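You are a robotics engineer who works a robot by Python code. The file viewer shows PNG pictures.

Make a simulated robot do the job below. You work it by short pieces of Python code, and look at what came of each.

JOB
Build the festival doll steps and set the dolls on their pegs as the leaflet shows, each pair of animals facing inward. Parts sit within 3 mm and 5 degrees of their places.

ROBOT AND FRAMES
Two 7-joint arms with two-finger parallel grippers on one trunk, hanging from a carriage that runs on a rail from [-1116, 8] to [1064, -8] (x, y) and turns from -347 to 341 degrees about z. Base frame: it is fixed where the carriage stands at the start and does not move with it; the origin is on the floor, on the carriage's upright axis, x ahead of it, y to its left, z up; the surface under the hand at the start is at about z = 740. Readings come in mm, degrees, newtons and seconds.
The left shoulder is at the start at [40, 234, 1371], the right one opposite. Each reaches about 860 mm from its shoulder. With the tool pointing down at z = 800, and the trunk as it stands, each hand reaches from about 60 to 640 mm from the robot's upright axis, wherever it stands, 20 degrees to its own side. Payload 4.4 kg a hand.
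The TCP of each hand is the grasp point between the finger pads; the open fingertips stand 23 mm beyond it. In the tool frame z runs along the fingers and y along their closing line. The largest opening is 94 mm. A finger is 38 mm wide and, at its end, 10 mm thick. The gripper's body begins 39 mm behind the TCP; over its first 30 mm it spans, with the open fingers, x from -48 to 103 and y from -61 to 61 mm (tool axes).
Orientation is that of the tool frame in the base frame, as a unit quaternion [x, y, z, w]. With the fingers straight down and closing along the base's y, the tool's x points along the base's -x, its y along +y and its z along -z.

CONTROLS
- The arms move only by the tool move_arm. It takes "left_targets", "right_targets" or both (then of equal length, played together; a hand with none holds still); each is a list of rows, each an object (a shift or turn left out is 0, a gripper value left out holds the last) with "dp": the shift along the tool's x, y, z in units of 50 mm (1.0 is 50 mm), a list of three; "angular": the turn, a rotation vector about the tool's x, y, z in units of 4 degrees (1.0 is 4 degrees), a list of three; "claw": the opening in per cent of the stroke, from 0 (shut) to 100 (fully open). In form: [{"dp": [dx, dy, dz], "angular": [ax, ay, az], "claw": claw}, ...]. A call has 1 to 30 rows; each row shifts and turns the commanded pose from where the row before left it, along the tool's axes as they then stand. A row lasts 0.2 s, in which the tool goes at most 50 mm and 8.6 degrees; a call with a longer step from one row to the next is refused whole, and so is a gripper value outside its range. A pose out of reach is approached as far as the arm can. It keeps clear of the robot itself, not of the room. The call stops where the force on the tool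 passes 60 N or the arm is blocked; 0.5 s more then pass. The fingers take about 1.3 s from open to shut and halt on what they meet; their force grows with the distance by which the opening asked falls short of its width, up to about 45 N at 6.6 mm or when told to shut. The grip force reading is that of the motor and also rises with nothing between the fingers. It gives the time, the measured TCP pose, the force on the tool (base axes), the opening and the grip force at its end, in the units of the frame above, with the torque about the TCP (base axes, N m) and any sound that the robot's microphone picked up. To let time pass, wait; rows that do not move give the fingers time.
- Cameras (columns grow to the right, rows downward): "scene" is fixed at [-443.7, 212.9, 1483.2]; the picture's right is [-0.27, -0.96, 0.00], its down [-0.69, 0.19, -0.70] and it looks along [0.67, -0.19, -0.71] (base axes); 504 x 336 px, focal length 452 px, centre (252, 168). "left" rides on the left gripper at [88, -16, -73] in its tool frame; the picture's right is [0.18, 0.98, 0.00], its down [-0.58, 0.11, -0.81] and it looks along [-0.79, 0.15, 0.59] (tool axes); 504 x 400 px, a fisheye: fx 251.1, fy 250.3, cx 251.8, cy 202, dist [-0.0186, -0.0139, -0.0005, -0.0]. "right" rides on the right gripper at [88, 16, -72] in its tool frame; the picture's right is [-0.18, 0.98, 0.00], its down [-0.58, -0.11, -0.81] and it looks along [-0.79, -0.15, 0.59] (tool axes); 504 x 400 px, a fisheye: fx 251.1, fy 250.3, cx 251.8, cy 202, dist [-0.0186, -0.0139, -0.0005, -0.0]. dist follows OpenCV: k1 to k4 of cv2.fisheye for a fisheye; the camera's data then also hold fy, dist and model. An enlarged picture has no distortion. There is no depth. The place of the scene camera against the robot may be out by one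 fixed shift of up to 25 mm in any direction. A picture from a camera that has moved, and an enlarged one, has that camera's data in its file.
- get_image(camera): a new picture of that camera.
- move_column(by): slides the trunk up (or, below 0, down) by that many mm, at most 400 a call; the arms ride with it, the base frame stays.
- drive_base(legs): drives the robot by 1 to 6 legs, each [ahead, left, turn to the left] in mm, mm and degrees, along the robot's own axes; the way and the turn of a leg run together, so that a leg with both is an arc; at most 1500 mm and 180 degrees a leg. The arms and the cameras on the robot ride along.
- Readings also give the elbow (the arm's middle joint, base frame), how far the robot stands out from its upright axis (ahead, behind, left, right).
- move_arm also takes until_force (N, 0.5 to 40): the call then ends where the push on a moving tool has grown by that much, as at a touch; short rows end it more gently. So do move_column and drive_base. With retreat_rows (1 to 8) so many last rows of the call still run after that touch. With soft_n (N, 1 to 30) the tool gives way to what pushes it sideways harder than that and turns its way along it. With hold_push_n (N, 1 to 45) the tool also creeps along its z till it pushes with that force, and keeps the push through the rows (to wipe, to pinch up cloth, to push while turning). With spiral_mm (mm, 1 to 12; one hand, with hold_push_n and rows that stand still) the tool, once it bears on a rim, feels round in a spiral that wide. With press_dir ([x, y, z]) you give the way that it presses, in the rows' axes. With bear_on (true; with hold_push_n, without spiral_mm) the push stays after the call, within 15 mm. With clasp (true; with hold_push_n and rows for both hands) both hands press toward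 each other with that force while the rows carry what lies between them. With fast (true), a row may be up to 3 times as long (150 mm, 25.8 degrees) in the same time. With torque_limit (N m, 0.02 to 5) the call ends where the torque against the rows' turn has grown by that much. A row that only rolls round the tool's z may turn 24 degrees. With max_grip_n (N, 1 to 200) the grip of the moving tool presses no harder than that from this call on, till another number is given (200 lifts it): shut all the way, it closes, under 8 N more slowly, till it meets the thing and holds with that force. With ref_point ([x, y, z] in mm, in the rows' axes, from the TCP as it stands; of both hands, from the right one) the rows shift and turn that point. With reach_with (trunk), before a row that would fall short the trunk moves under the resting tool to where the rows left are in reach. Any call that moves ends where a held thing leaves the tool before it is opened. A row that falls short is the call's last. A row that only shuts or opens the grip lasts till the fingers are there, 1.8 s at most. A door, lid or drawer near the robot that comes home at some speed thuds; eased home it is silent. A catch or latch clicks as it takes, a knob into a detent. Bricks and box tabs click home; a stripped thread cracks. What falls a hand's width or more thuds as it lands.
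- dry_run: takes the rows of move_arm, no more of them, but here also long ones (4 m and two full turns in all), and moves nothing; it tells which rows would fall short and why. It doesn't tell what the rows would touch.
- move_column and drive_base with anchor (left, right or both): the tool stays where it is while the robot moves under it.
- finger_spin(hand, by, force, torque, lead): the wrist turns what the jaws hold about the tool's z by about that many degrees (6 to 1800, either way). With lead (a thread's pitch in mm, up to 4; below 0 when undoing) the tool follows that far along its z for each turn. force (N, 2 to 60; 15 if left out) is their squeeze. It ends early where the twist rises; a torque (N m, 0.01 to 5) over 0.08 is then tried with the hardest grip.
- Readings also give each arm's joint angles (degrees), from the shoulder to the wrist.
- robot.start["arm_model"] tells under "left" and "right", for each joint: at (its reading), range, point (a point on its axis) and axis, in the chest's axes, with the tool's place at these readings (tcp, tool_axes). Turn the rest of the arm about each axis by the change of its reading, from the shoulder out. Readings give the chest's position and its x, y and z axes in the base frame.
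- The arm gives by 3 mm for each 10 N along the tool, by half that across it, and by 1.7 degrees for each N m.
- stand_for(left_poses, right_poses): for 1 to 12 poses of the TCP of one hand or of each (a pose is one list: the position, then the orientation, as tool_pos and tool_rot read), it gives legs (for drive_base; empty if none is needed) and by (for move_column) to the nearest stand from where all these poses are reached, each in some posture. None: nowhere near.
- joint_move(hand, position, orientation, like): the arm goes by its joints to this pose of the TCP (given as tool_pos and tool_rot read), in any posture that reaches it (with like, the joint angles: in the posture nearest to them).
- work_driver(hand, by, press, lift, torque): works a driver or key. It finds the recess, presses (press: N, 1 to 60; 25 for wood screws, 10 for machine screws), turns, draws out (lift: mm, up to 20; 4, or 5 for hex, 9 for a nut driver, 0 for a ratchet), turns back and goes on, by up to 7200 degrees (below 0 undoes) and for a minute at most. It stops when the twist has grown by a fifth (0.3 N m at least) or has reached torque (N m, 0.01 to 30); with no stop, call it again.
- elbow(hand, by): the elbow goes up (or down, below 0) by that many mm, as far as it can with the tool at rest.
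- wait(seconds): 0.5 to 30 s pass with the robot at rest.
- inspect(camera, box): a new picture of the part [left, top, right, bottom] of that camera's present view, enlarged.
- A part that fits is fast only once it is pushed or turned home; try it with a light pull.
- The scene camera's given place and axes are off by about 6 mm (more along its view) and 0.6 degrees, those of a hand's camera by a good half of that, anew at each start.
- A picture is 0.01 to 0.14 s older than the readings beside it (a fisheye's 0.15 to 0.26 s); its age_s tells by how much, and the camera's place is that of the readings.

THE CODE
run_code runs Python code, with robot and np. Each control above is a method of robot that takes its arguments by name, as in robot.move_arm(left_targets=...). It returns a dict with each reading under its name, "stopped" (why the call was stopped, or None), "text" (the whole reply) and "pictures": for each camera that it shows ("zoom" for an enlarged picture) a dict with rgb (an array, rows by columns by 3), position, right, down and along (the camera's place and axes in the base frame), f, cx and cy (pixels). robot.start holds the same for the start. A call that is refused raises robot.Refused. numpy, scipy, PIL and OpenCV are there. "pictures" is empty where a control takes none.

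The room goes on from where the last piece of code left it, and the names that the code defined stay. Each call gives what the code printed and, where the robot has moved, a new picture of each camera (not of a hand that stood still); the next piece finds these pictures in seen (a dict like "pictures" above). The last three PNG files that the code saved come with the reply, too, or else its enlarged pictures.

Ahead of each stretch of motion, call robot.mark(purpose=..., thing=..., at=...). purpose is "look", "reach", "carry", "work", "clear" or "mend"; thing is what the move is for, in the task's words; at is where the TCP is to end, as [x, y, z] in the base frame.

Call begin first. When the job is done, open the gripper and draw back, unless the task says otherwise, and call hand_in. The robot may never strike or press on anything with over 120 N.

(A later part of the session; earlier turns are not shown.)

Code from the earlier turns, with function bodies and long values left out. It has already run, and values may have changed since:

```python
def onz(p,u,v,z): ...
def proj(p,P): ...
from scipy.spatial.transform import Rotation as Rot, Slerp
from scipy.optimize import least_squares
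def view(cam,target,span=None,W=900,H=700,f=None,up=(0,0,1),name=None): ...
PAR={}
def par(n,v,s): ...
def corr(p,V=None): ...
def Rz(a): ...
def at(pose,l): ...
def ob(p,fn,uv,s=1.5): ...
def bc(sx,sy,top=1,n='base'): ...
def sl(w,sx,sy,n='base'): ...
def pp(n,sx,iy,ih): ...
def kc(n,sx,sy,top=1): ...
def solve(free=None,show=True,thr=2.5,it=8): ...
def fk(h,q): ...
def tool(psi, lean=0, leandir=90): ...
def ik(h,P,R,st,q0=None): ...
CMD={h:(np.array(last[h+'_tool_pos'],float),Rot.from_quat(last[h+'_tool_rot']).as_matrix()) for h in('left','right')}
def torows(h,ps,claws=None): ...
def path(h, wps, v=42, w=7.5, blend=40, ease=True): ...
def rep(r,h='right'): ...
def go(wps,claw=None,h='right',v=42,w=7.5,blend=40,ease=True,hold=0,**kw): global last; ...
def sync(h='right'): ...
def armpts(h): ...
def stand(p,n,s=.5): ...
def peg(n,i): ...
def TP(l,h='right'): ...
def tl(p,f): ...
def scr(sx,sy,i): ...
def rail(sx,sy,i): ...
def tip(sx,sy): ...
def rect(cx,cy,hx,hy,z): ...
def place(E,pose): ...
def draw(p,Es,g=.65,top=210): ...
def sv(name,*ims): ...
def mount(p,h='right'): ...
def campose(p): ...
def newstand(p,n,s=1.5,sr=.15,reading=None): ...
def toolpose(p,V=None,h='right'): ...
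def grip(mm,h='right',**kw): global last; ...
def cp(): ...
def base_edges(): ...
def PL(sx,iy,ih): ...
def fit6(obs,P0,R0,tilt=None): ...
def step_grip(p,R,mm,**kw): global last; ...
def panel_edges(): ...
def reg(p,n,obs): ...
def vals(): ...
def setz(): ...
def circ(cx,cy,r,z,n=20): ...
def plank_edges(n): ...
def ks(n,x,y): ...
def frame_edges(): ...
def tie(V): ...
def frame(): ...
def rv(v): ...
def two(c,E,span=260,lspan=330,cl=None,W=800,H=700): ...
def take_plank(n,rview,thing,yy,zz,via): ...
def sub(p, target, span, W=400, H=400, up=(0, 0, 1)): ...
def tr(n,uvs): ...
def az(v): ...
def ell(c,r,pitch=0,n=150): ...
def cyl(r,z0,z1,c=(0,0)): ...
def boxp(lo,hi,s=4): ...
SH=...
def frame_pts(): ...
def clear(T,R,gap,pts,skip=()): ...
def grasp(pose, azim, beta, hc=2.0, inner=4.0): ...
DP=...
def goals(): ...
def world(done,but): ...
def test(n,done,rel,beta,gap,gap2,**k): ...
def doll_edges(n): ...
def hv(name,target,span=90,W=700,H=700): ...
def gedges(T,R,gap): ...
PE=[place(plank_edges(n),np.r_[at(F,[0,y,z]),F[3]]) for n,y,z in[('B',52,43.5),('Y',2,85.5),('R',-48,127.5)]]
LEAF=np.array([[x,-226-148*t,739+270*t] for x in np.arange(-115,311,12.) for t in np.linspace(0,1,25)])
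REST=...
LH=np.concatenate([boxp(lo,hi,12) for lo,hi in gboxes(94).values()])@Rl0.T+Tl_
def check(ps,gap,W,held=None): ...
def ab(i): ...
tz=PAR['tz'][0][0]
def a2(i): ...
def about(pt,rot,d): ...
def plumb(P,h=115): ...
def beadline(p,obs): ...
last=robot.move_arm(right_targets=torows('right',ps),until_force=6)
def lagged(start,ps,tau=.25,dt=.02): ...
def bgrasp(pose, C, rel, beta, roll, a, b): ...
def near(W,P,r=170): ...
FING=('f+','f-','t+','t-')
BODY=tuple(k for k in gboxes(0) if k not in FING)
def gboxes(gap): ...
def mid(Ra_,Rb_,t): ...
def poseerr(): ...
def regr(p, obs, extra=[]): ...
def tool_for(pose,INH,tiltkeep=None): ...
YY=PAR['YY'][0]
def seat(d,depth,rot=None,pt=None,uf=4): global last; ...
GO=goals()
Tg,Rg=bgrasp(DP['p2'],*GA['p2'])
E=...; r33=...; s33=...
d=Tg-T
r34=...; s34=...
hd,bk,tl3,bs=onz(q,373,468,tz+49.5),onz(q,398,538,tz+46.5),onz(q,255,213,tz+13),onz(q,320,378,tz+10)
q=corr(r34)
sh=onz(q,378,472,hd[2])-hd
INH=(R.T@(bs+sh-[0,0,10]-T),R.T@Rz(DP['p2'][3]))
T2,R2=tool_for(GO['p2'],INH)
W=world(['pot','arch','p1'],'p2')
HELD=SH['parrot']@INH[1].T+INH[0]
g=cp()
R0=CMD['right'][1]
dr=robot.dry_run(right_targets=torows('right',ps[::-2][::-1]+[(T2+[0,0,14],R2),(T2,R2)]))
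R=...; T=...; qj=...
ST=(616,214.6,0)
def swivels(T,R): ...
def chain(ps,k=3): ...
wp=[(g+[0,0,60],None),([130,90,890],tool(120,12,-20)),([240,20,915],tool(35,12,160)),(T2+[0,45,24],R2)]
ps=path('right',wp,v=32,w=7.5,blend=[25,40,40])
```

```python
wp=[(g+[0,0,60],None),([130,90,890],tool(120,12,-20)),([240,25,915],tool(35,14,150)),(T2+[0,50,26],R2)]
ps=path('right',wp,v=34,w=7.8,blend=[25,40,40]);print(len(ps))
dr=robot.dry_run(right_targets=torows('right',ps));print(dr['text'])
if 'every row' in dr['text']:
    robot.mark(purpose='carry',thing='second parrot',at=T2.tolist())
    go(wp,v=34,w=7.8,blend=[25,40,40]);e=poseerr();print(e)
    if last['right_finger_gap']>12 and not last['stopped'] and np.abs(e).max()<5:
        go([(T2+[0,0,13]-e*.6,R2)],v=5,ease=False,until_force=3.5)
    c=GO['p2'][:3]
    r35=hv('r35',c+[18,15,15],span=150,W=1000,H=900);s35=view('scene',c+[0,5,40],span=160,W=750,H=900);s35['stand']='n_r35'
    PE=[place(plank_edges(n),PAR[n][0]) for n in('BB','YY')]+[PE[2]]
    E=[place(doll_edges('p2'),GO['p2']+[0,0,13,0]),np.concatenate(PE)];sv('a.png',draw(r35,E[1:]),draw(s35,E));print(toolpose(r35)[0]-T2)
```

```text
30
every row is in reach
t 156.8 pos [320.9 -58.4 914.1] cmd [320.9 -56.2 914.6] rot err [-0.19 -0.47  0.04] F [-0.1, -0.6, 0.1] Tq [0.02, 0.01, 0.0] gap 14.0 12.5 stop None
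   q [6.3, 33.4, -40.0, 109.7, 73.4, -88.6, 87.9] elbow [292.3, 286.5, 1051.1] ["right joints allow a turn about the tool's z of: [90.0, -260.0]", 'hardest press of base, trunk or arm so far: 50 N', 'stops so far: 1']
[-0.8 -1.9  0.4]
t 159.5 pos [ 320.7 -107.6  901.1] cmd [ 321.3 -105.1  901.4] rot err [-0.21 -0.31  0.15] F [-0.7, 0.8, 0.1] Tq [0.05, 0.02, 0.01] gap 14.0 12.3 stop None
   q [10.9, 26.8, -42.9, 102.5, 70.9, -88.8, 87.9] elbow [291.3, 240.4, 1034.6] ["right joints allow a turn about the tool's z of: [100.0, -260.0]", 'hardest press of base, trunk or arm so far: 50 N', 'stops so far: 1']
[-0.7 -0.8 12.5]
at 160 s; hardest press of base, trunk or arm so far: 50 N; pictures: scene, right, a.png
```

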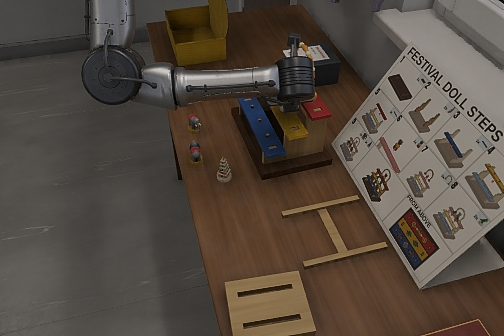

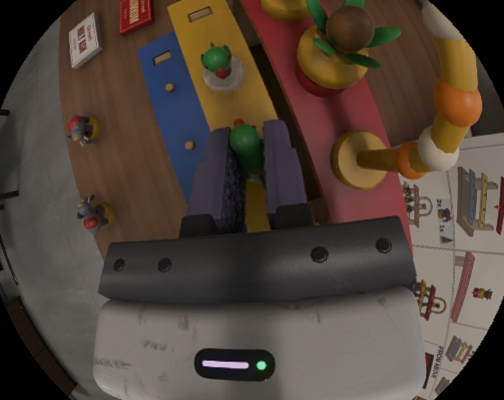

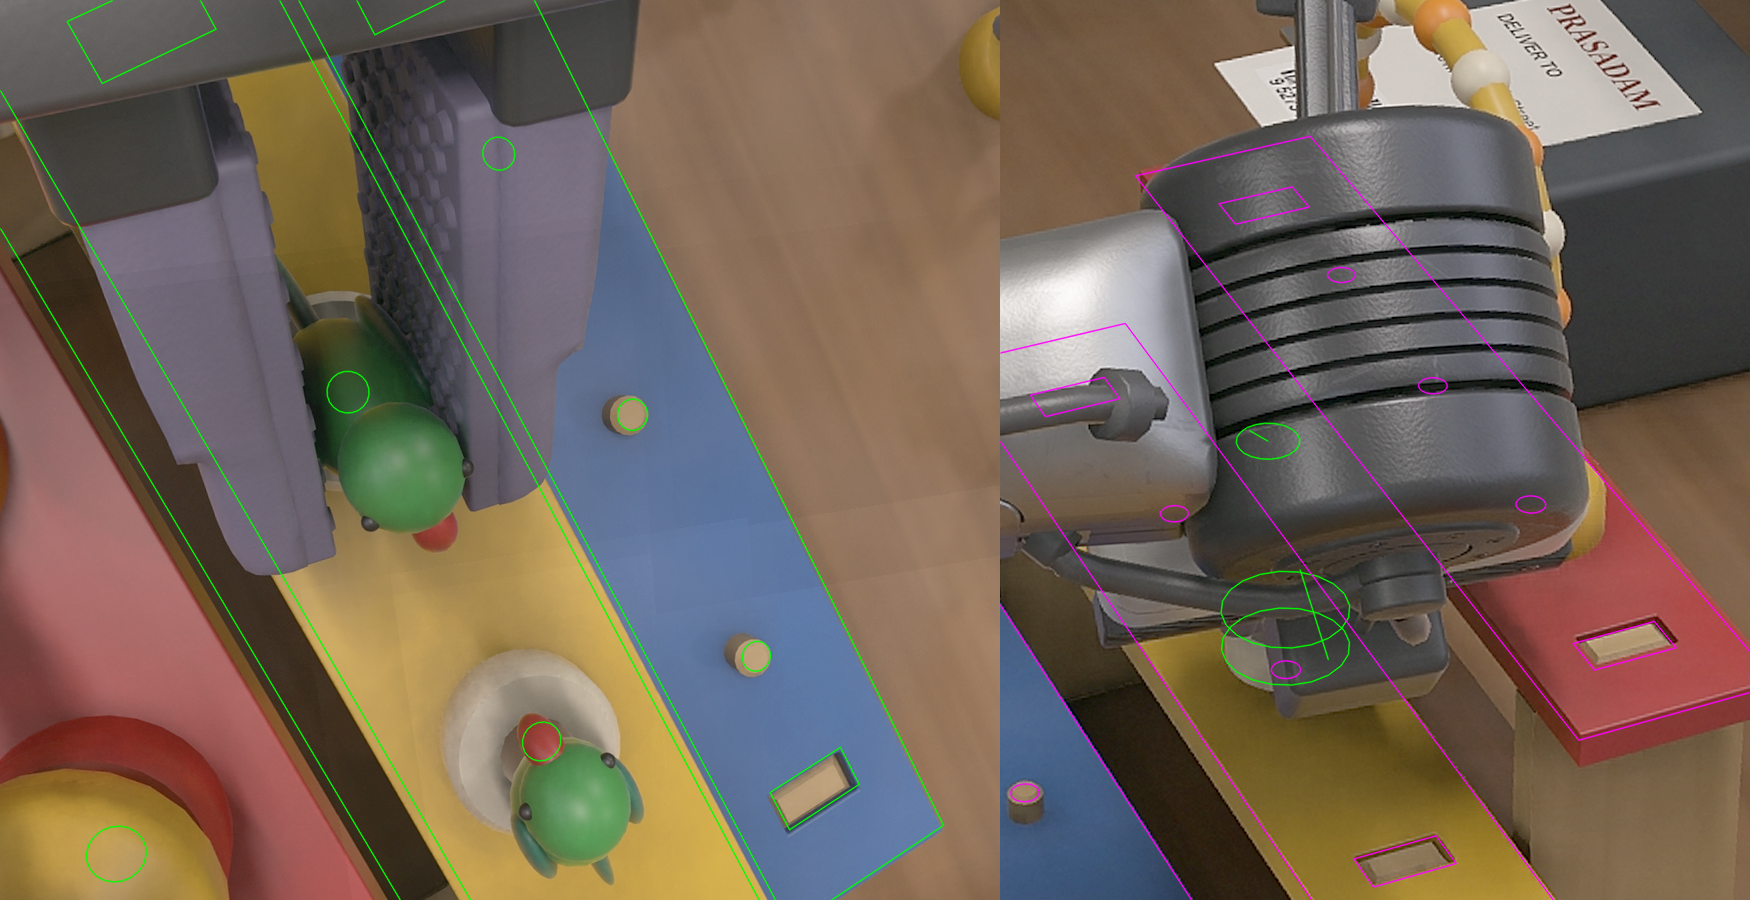

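```python
V=vals()
regr(r35,[(peg('BB',0)(V),(630,415)),(peg('BB',1)(V),(753,658)),(kc('BB',1,1)(V),(943,826)),(ks('BB',90,9.6)(V),(840,749)),(ks('BB',100,-9.6)(V),(788,833)),(at(YY,[32,0,3]),(531,737))])
T,R=toolpose(r35);Pn,Rn=T+R@INH[0],R@INH[1];print('foot',Pn-GO['p2'][:3],Rot.from_matrix(Rn@Rz(GO['p2'][3]).T).as_rotvec(degrees=True))
q=corr(r35);a,b,t3=onz(q,577,808,YY[2]+49.5),onz(q,541,738,YY[2]+46.5),onz(q,611,883,YY[2]+13);print('p1',az(a-t3),az(b-t3),az(a-GO['p1'][:3]))
sv('a.png',draw(sub(r35,Pn+[0,0,20],70,600,600,up=-R[:,2]),[doll_edges('p2')@Rn.T+Pn,np.concatenate(PE)]),draw(sub(s35,Pn,50,600,600),[doll_edges('p2')@Rn.T+Pn]))
```

```text
regr [ 0.68  0.24 -0.44  0.    0.05  0.03] [-0.   0.3  0.5 -0.  -0.3  0.5 -0.4 -0.  -0.3 -0.4  0.6 -0.4]
foot [-0.3 -0.2 12.1] [-0.2 -0.3  0.1]
p1 -177.5 -178.3 -169.4
at 160 s; hardest press of base, trunk or arm so far: 50 N; pictures: a.png
```

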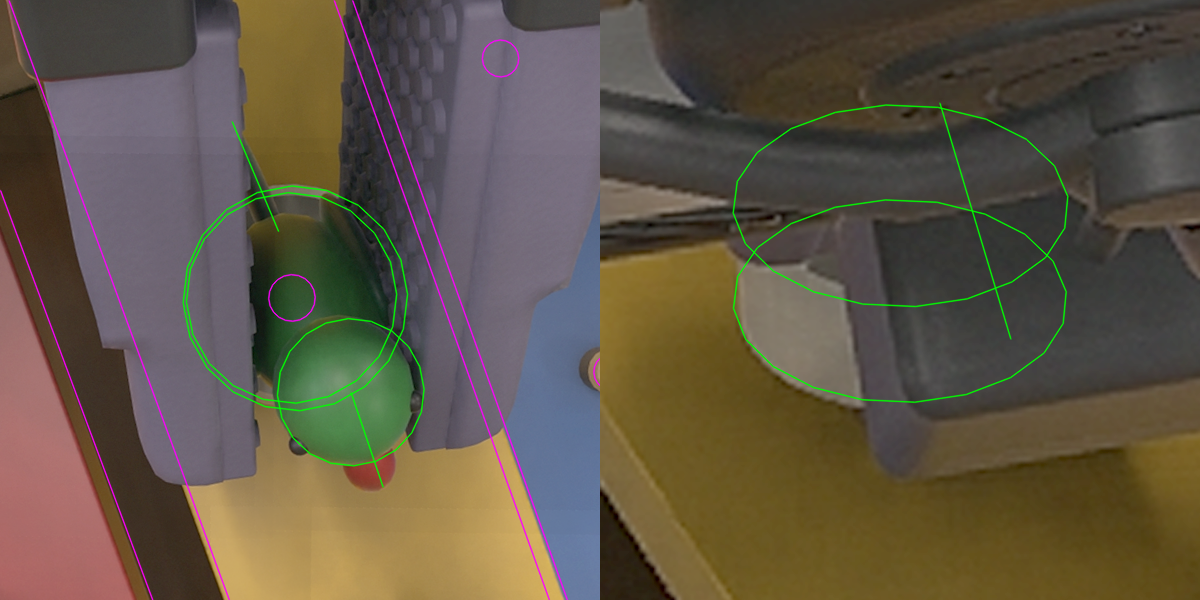

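```python
seat([.3,.4,-1.5],12.5)
r36=hv('r36',c+[18,15,15],span=150,W=1000,H=900);s36=view('scene',c+[-15,15,-15],span=60,W=600,H=600)
E=[place(doll_edges('p2'),GO['p2']),np.concatenate(PE)];sv('a.png',draw(r36,E),draw(s36,E))
```

```text
t 161.2 pos [ 320.2 -105.8  891.2] cmd [ 321.6 -104.7  890.7] rot err [-0.21 -0.31  0.15] F [-0.1, -0.5, 0.8] Tq [-0.01, -0.01, -0.01] gap 14.0 12.1 stop stopped in row 6 (right hand): the force on the tool changed by as much as was asked; the commanded pose now lies on the row's line, as far along as the tool got
   q [10.6, 26.6, -43.1, 101.0, 70.6, -88.0, 86.5] elbow [293.9, 238.7, 1032.5] ["right joints allow a turn about the tool's z of: [100.0, -260.0]", 'hardest press of base, trunk or arm so far: 50 N', 'stops so far: 1', "stopped in row 6 (right hand): the force on the tool changed by as much as was asked; the commanded pose now lies on the row's line, as far along as the tool got"]
sank 9.899999999999977
at 161 s; hardest press of base, trunk or arm so far: 50 N; pictures: scene, right, a.png
```

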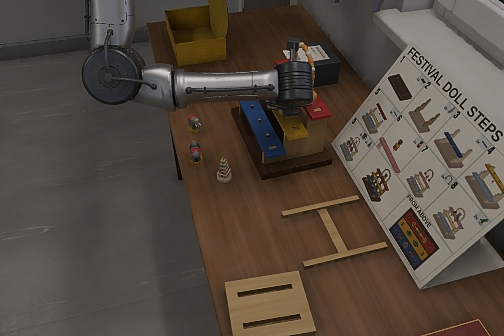

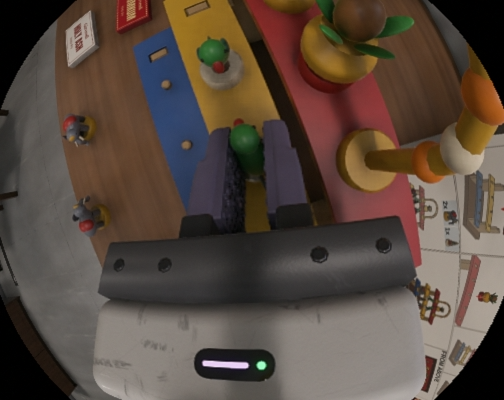

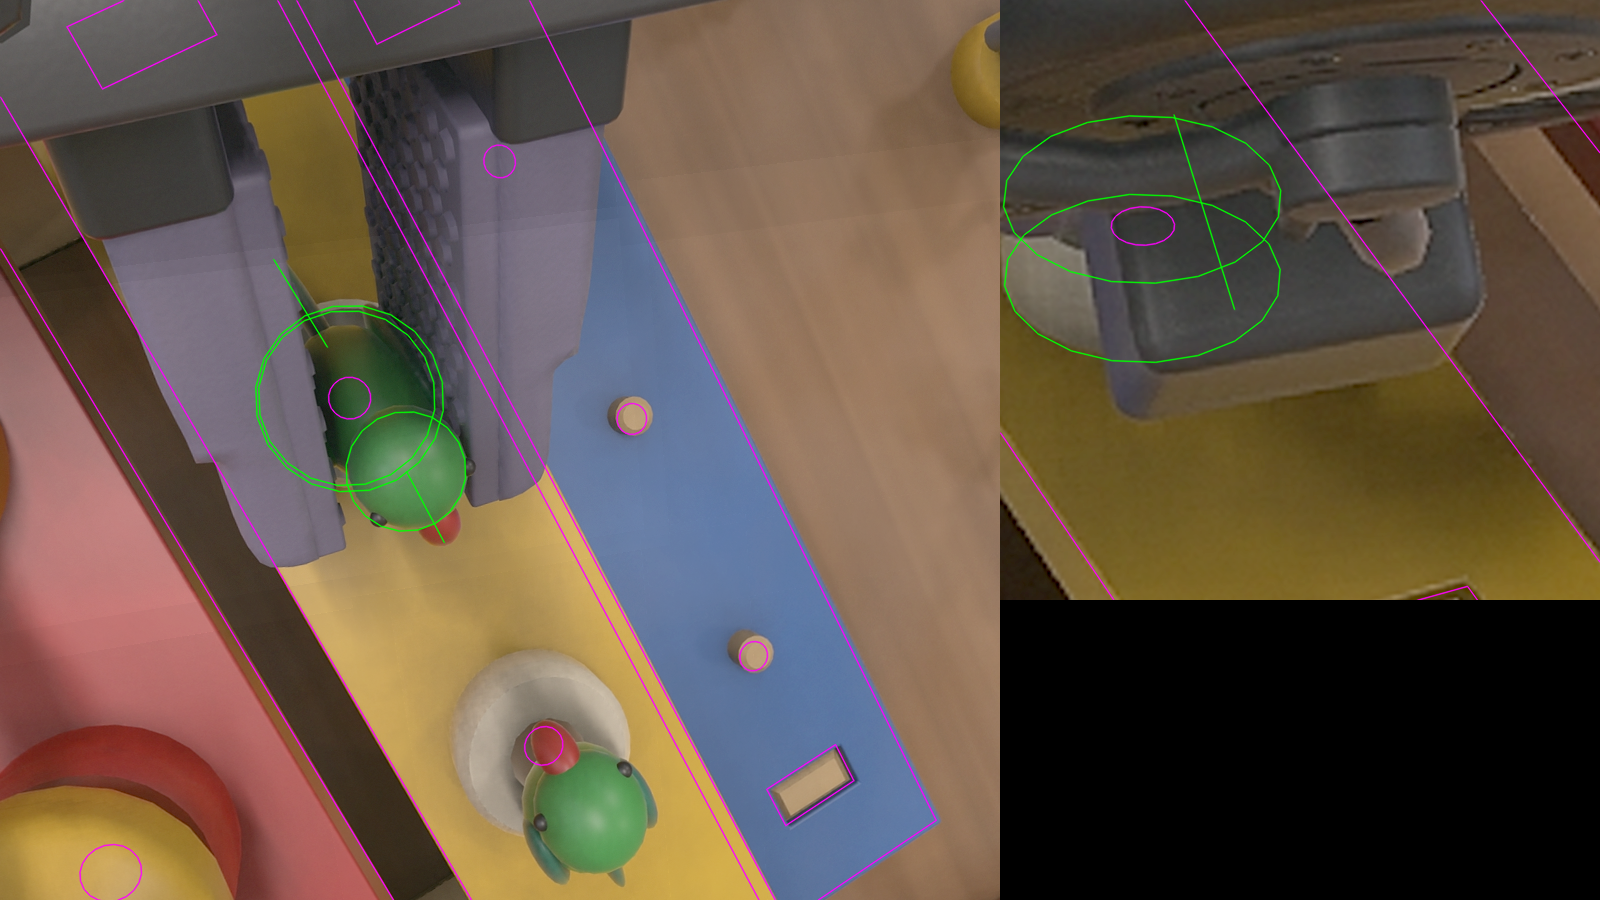

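```python
def tgrasp(pose,azm,be=12,h=16,al=4):
    R=tool(azm,be,azm);return pose[:3]+Rz(azm)[:,0]*al+[0,0,h]-R@[0,0,23],R
done=['pot','arch','p1','p2']
Tg,Rg=tgrasp(DP['tower'],50.3);T2,R2=tgrasp(GO['tower'],GO['tower'][3]+90)
W=world(done,'tower');check([(Tg,Rg),(T2,R2),(T2+[0,0,14],R2)],42,W)
W=world(done,None);W.update(leaf=LEAF,left=LH)
R0=CMD['right'][1];out=cp()-42*R0[:,2]+[0,2,4]
wp=[(out+[-10,60,8],None),(Tg+[0,0,100],Rg)]
check(path('right',[(out,None)],v=12),22,W);ps=path('right',[(out,None)]+wp+[(Tg,Rg)],v=30,w=6.5,blend=[0,25,15]);check(ps,22,W);chain(ps,4)
for n,sg,dn in(('el2',-1,done+['tower']),('el1',1,done+['tower','el2'])):
    W_=world(dn,n);allp=np.concatenate(list(near(W_,GO[n][:3]+[0,0,70],140).values()));allp=allp[allp[:,2]>806];pk=np.concatenate(list(near(W_,DP[n][:3]+[0,0,50],220).values()))
    for al,roll in((0,0),(8,0),(8,4),(12,4)):
        o_=[]
        for be in(25,32,39):
          for a in(-4,0,4,8):
            T,R=bgrasp(GO[n],[-2,0,33],180+sg*al,be,sg*roll,a,14)
            cb=min((clear(T+[0,0,dz],R,29,allp,FING) for dz in(0,10)),key=lambda t:t[1]);cf=min(clear(T+[0,0,dz],R,29,allp,BODY)[1] for dz in(0,10));o_.append((min(cb[1],cf*3+6),be,a,cb,cf))
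        b=max(o_,key=lambda t:t[0]);print(n,al,roll,b[1:],'pick',clear(*bgrasp(DP[n],[-2,0,33],180+sg*al,b[1],sg*roll,b[2],14),42,pk))
```

```text
3 el2/cam:24 frame/f+:12 frame/f-:12
6 p2/f+:0 p2/f+:3 p2/f+:9 frame/f+:16 frame/f+:20 frame/f+:22
22 p2/f+:1 p2/f+:13 frame/f+:32 p2/f+:46 p2/f+:61 frame/f+:67 frame/f+:69 frame/f+:71 frame/f+:74 frame/f+:78 tower/f-:78 tower/f-:73 tower/f-:68 tower/f-:64 tower/f-:60 tower/f-:56 tower/f-:52 tower/f+:37 tower/f-:13 tower/f+:4 tower/f+:1 tower/f+:-0
[ 12.  28. -42. 103.  72. -90.  88.] 0.0 [ 283.  246. 1042.]
[  8.  38. -38. 111.  73. -91.  81.] 0.0 [ 272.  312. 1071.]
[  6.  43. -42. 118.  57. -89.  67.] 0.0 [ 272.  338. 1085.]
[  0.  47. -45. 123.  37. -82.  54.] 0.0 [ 283.  371. 1100.]
[ -7.  50. -48. 123.  17. -70.  43.] 0.0 [ 303.  402. 1113.]
[ -8.  44. -49. 107.  14. -59.  39.] 0.0 [ 328.  379. 1082.]
el2 0 0 (25, -4, ('c+', 19.2), -0.8) pick ('f+', 66.9)
el2 8 0 (25, 4, ('c+', 16.4), 0.1) pick ('f+', 77.1)
el2 8 4 (25, 8, ('c+', 16.9), 0.7) pick ('f+', 80.6)
el2 12 4 (32, 4, ('c+', 15.2), 0.0) pick ('f-', 76.4)
el1 0 0 (25, -4, ('c-', 19.2), -0.9) pick ('f-', 74.1)
el1 8 0 (25, 4, ('c-', 16.3), -0.2) pick ('f-', 74.5)
el1 8 4 (25, 8, ('c-', 16.8), 0.5) pick ('f-', 75.9)
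el1 12 4 (39, 8, ('c-', 10.3), 0.4) pick ('f-', 76.6)
at 161 s; hardest press of base, trunk or arm so far: 50 N; pictures: none, as the robot has not moved
```

```python
dr=robot.dry_run(right_targets=torows('right',ps));print(dr['text'])
if 'every row' in dr['text']:
    robot.mark(purpose='clear',thing='second parrot',at=out.tolist())
    grip(22);go([(out,None)],v=12)
    robot.mark(purpose='reach',thing='tower doll',at=Tg.tolist())
    go([wp[0],(Tg+[0,0,75],Rg)],claw=44,v=30,w=6.5,blend=25);e=poseerr();print(e)
    if np.abs(e).max()<5 and not last['stopped']:
        go([(Tg-e*.7+[0,0,1],Rg)],v=14)
        r37=hv('r37',DP['tower'][:3]+[0,0,28],span=85);s37=view('scene',DP['tower'][:3]+[-10,10,25],span=130,W=700,H=700)
        E=[place(doll_edges('tower'),DP['tower']),gedges(Tg,Rg,44)[:24]];sv('a.png',draw(r37,E[:1]),draw(s37,E));print(toolpose(r37)[0]-Tg)
```

```text
every row is in reach
t 161.8 pos [ 320.2 -105.8  891.1] cmd [ 321.6 -104.7  890.7] rot err [-0.21 -0.31  0.15] F [0.0, -0.1, -0.2] Tq [0.01, 0.02, 0.0] gap 22.2 0.0 stop None
   q [10.6, 26.6, -43.1, 101.0, 70.6, -88.0, 86.5] elbow [296.2, 238.6, 1034.4] ["right joints allow a turn about the tool's z of: [100.0, -260.0]", 'hardest press of base, trunk or arm so far: 50 N', 'stops so far: 1']
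t 163.2 pos [291.2 -96.4 928.1] cmd [293.6 -95.  925. ] rot err [-0.21 -0.31  0.15] F [0.7, 0.2, -0.2] Tq [0.0, -0.01, -0.01] gap 22.2 0.0 stop None
   q [12.8, 29.5, -40.3, 104.4, 74.8, -91.6, 88.4] elbow [271.4, 249.8, 1044.0] ["right joints allow a turn about the tool's z of: [90.0, -260.0]", 'hardest press of base, trunk or arm so far: 50 N', 'stops so far: 1']
t 166.9 pos [271.9  60.4 854.6] cmd [272.6  62.3 852.8] rot err [ 0.18 -0.5   0.18] F [0.6, -0.1, 0.2] Tq [-0.01, 0.02, 0.01] gap 43.9 0.0 stop None
   q [-1.2, 53.1, -55.9, 121.7, 17.8, -66.9, 47.6] elbow [275.7, 394.7, 1123.9] ["right joints allow a turn about the tool's z of: [200.0, -280.0]", 'hardest press of base, trunk or arm so far: 50 N', 'stops so far: 1']
[-0.7 -1.6  1.6]
t 169.0 pos [272.   61.1 779. ] cmd [273.1  63.4 777.7] rot err [ 0.32 -0.56  0.07] F [-0.3, -1.5, -0.5] Tq [0.0, 0.01, -0.02] gap 43.9 0.1 stop None
   q [-2.1, 47.1, -57.4, 107.5, 14.7, -57.7, 45.1] elbow [295.7, 375.2, 1094.8] ["right joints allow a turn about the tool's z of: [200.0, -280.0]", 'hardest press of base, trunk or arm so far: 50 N', 'stops so far: 1']
[-0.6 -0.7  0.9]
at 169 s; hardest press of base, trunk or arm so far: 50 N; pictures: scene, right, a.png
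```

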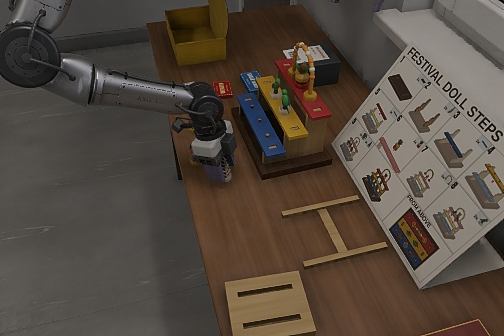

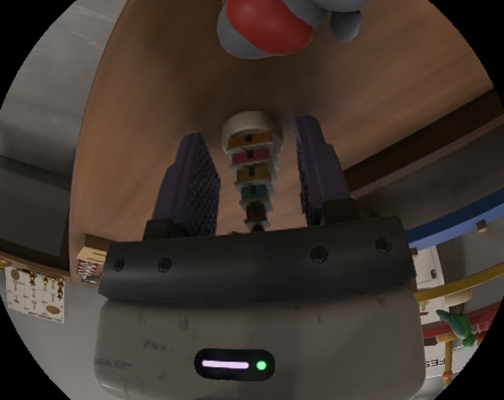

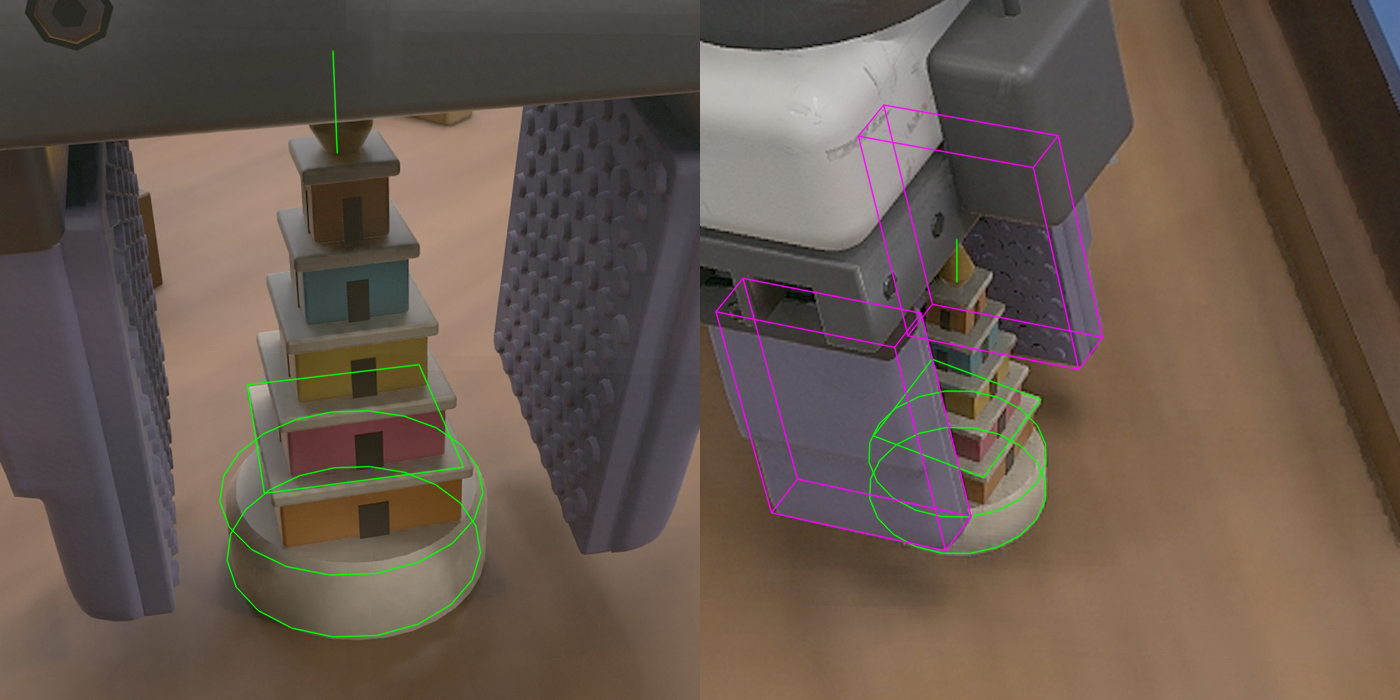

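```python
grip(0,max_grip_n=14)
r38=hv('r38',DP['tower'][:3]+[0,0,28],span=85);s38=view('scene',DP['tower'][:3]+[-10,10,25],span=130,W=700,H=700)
sv('a.png',draw(r38,E[:1]),draw(s38,E[:1]))
```

```text
t 170.9 pos [272.5  61.1 779.6] cmd [273.1  63.4 777.7] rot err [ 0.17 -0.5   0.08] F [-0.2, -0.8, -0.1] Tq [-0.03, 0.02, -0.02] gap 23.5 12.0 stop None
   q [-2.1, 47.2, -57.3, 107.7, 14.7, -57.7, 45.2] elbow [298.4, 371.1, 1094.2] ["right joints allow a turn about the tool's z of: [200.0, -280.0]", 'hardest press of base, trunk or arm so far: 50 N', 'stops so far: 1']
at 171 s; hardest press of base, trunk or arm so far: 50 N; pictures: scene, right, a.png
```

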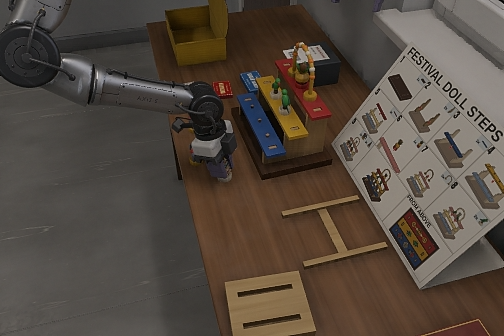

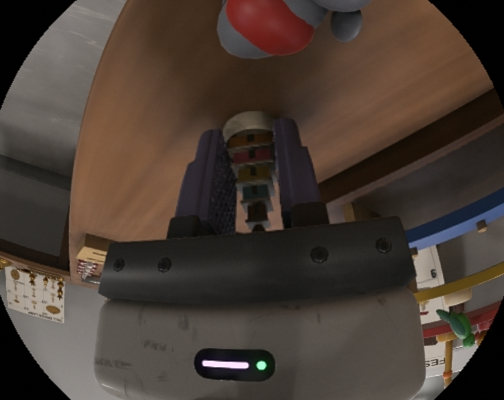

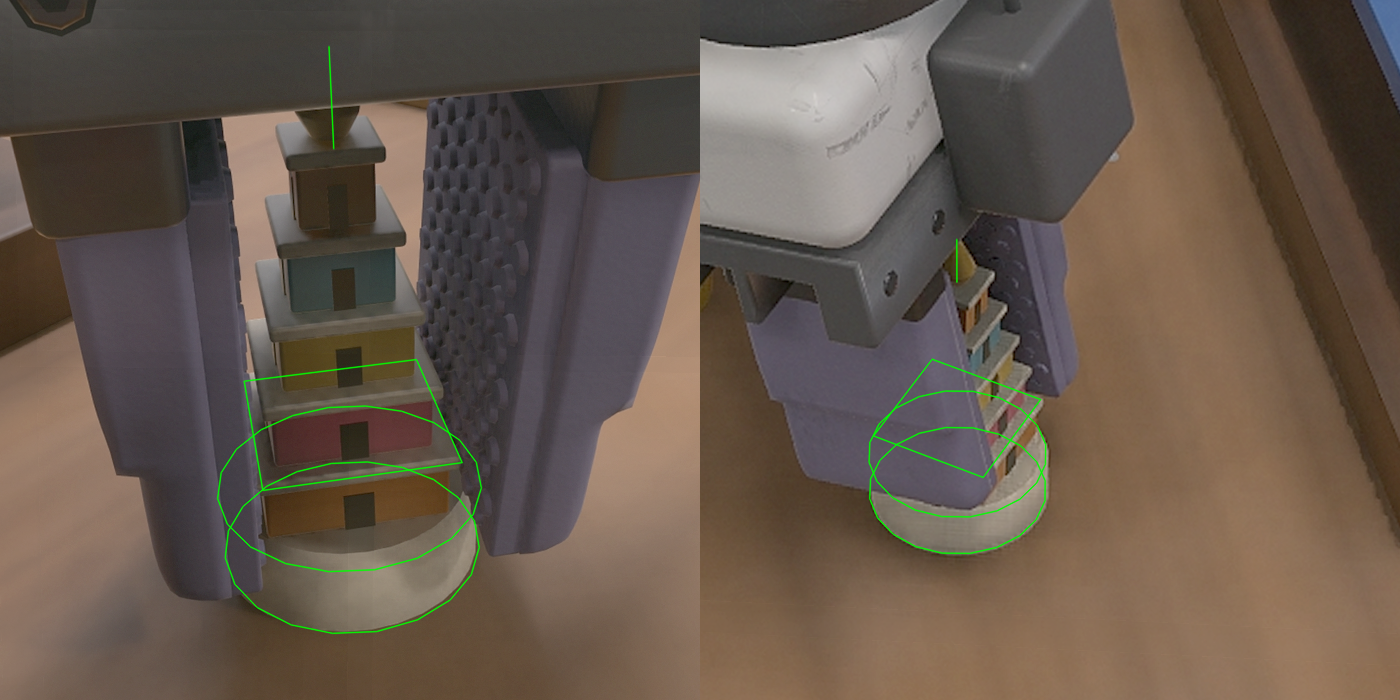

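```python
g=cp();W=world(done,'tower');HELD=(place(SH['tower'],DP['tower'])-Tg)@Rg
R2c=rv([0,.35,0])@R2
wp=[(g+[0,0,95],None),(T2+[-8,40,32],R2c),(T2+[.5,1.5,15],R2c)]
ps=path('right',wp,v=22,w=6,blend=[25,20]);check(ps,24,W,HELD)
dr=robot.dry_run(right_targets=torows('right',ps));print(dr['text'])
if 'every row' in dr['text']:
    robot.mark(purpose='carry',thing='tower doll',at=T2.tolist())
    go(wp,v=22,w=6,blend=[25,20]);c=GO['tower'][:3]
    r39=view('right',c+[0,0,15],span=150,W=1200,H=700,name='r39');newstand(r39,'r39',1);s39=view('scene',c+[-15,15,10],span=100,W=700,H=700);s39['stand']='n_r39'
    E=[place(doll_edges('tower'),GO['tower']+[0,0,15,0]),np.concatenate(PE[:1])];sv('a.png',draw(r39,E[1:]),draw(s39,E));print(toolpose(r39)[0]-T2)
```

```text
16 el2/cam:30(53) el2/cam:43(53) el2/f+:49(54) el2/f+:58(58) el2/f+:72(69) frame/f+:79(75) frame/f+:75(69) frame/f+:68(60) frame/f+:63(51) frame/f+:58(44) frame/f+:55(37) frame/f+:52(33) frame/f+:48(30) frame/f+:31(23) frame/f-:19(17) frame/f+:14(14)
every row is in reach
t 174.4 pos [363.4 -49.6 856.7] cmd [365.1 -47.9 855.7] rot err [ 0.07 -0.23  0.22] F [-1.1, 0.2, -0.2] Tq [-0.05, -0.02, -0.01] gap 23.4 11.1 stop None
   q [10.4, 37.6, -71.0, 119.9, 18.2, -75.7, 15.9] elbow [279.5, 298.1, 1060.6] ["right joints allow a turn about the tool's z of: [200.0, -250.0]", 'hardest press of base, trunk or arm so far: 50 N', 'stops so far: 1']
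[-0.4  0.4 16.3]
at 174 s; hardest press of base, trunk or arm so far: 50 N; pictures: scene, right, a.png
```

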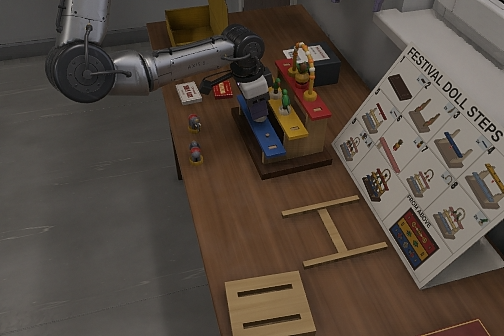

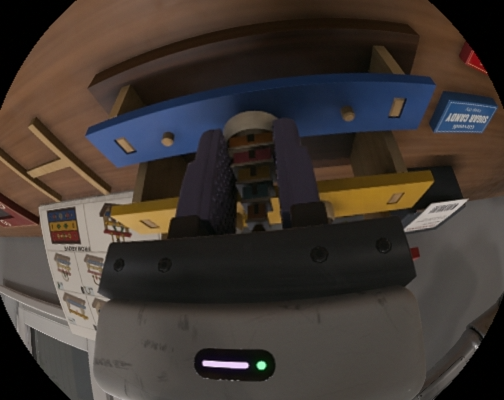

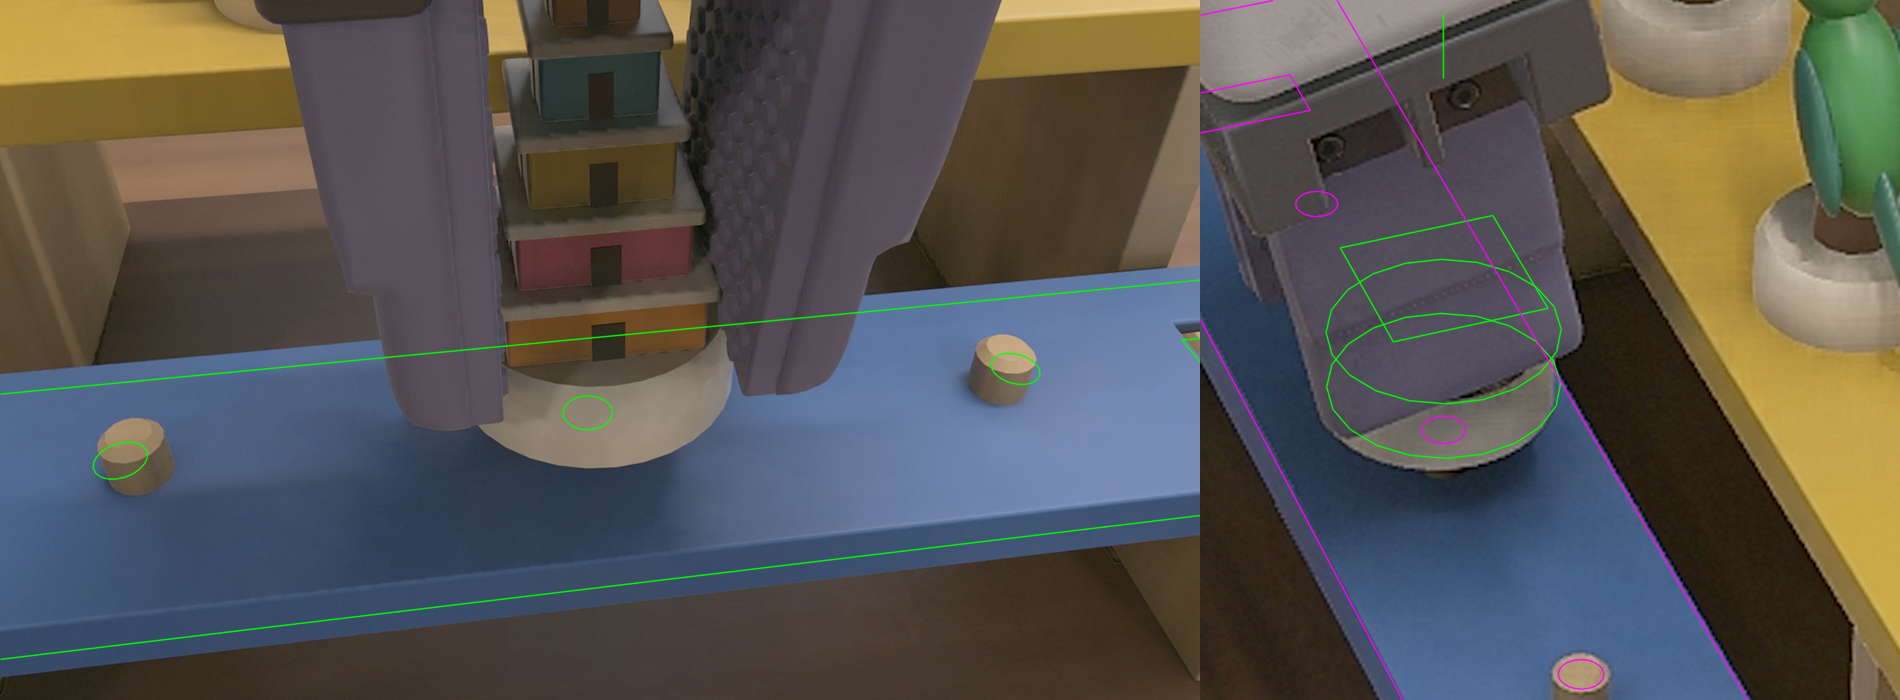

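```python
V=vals();regr(r39,[(peg('BB',1)(V),(128,433)),(peg('BB',-1)(V),(1006,347)),(ks('BB',-90,-9.6)(V),(1174,324))])
def fitcirc(obs,P0,r):
    cs=[(corr(p),uvs) for p,uvs in obs]
    def f(x): return np.array([np.hypot(*(onz(q,*uv,P0[2]+x[2])[:2]-P0[:2]-x[:2]))-r for q,uvs in cs for uv in uvs])
    so=least_squares(f,[.1,.1,12]);print('foot',np.array2string(so.x,precision=2),so.fun.round(1));return so.x
x=fitcirc([(r39,[(480,424),(520,452),(560,465),(600,468),(650,461),(700,434),(725,400)]),(s39,[(137,436),(180,461),(230,471),(280,467),(320,448),(343,425),(353,398)])],c,16.9)
T,R=toolpose(r39);print(T-T2,R.T@(c+x-T),R2.T@(c-T2))
q=corr(r39);a,b=onz(q,502,308,c[2]+x[2]+20),onz(q,719,287,c[2]+x[2]+20);print(az(a-b),(a+b)/2-c,np.linalg.norm(a-b))
```

```text
regr [-0.45  2.82 -1.06 -0.01  0.09  0.05] [-0.8  1.   1.1  0.6 -0.2 -0.8]
foot [-0.12  2.16 12.55] [-0.2  0.2  0.7  0.9  1.2  1.   0.9 -1.3 -1.4 -0.8 -0.1  0.   0.4  1. ]
[-0.1  3.7 15.5] [-1.7  0.  42.7] [-0.6  0.  39.5]
2.2 [-1.3 14.1 32.5] 23.636428551768816
at 174 s; hardest press of base, trunk or arm so far: 50 N; pictures: none, as the robot has not moved
```

```python
r40=view('right',c+[0,0,0],span=300,W=1900,H=600);r40['stand']='n_r39'
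s40=view('scene',c+[-16,18,22],span=60,W=720,H=600)
Ec=[place(circ(0,0,17,0,40),np.r_[c+x,0]),np.concatenate(PE[:2])]
sv('a.png',draw(r40,Ec));sv('b.png',draw(sub(s39,c+x,50,700,550),Ec),draw(sub(r39,c+x,50,700,550),Ec))
```

```text
at 174 s; hardest press of base, trunk or arm so far: 50 N; pictures: a.png, b.png
```

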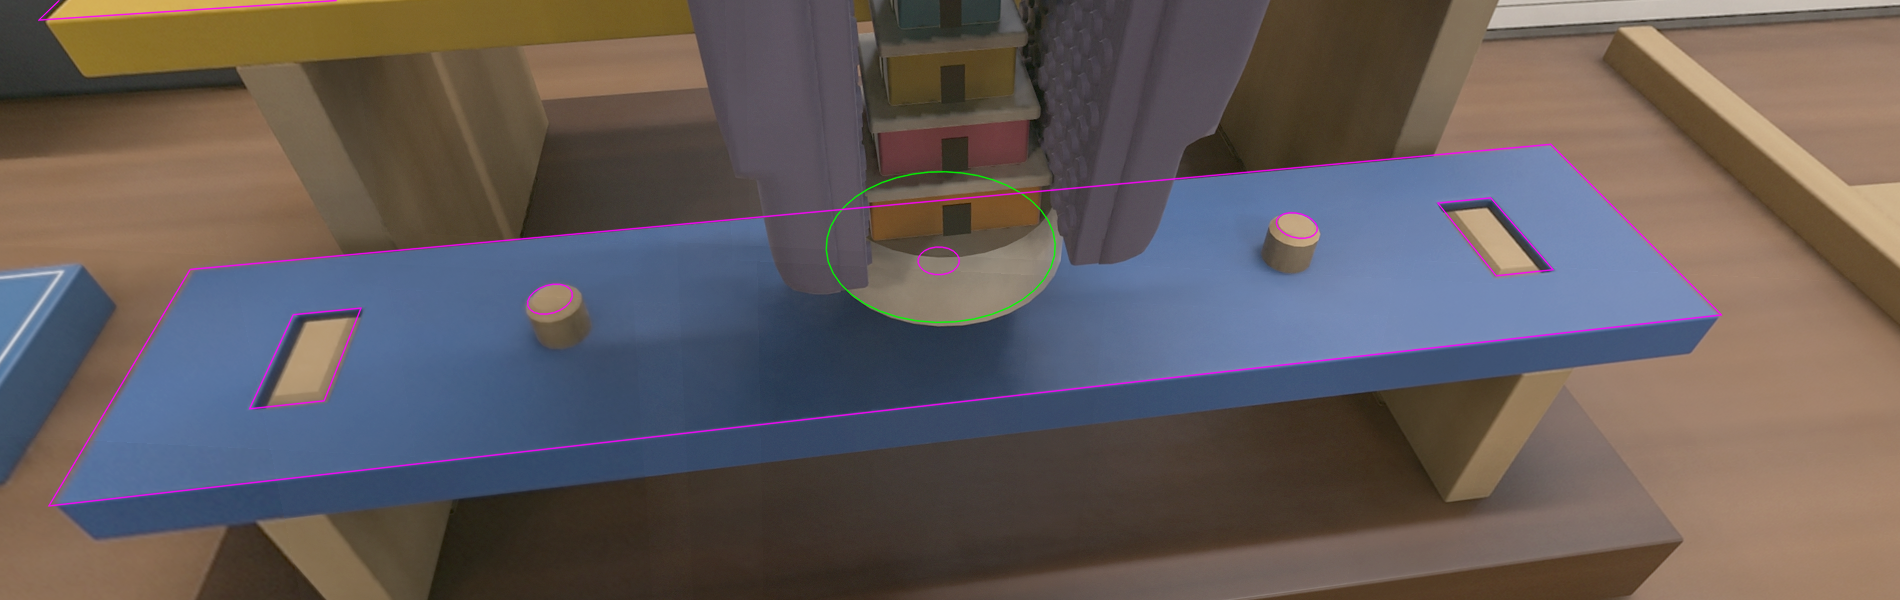

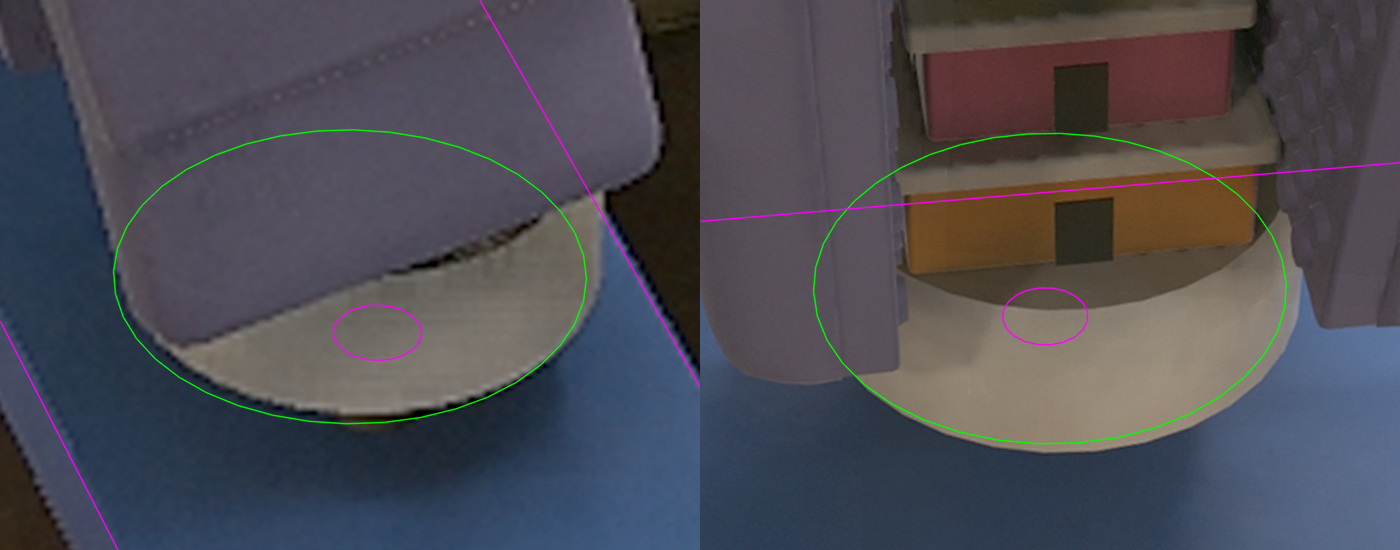

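```python
seat([.6,-1.3,-1],14.5)
r41=view('right',c+[0,0,8],span=150,W=1000,H=600);newstand(r41,'r41',1);s41=view('scene',c+[-15,15,15],span=90,W=600,H=600)
E=[place(doll_edges('tower'),GO['tower']),np.concatenate(PE[:1])];sv('a.png',draw(r41,[]),draw(s41,E))
```

```text
t 176.4 pos [367.  -51.1 843.9] cmd [365.7 -49.2 843.4] rot err [ 0.07 -0.25  0.06] F [-0.7, 0.4, -0.4] Tq [0.04, -0.02, 0.0] gap 23.4 11.2 stop stopped in row 7 (right hand): the force on the tool changed by as much as was asked; the commanded pose now lies on the row's line, as far along as the tool got
   q [10.0, 36.8, -71.3, 117.6, 17.5, -74.0, 15.6] elbow [283.8, 294.0, 1056.5] ["right joints allow a turn about the tool's z of: [190.0, -250.0]", 'hardest press of base, trunk or arm so far: 50 N', 'stops so far: 1', "stopped in row 7 (right hand): the force on the tool changed by as much as was asked; the commanded pose now lies on the row's line, as far along as the tool got"]
sank 12.800000000000068
at 176 s; hardest press of base, trunk or arm so far: 50 N; pictures: scene, right, a.png
```

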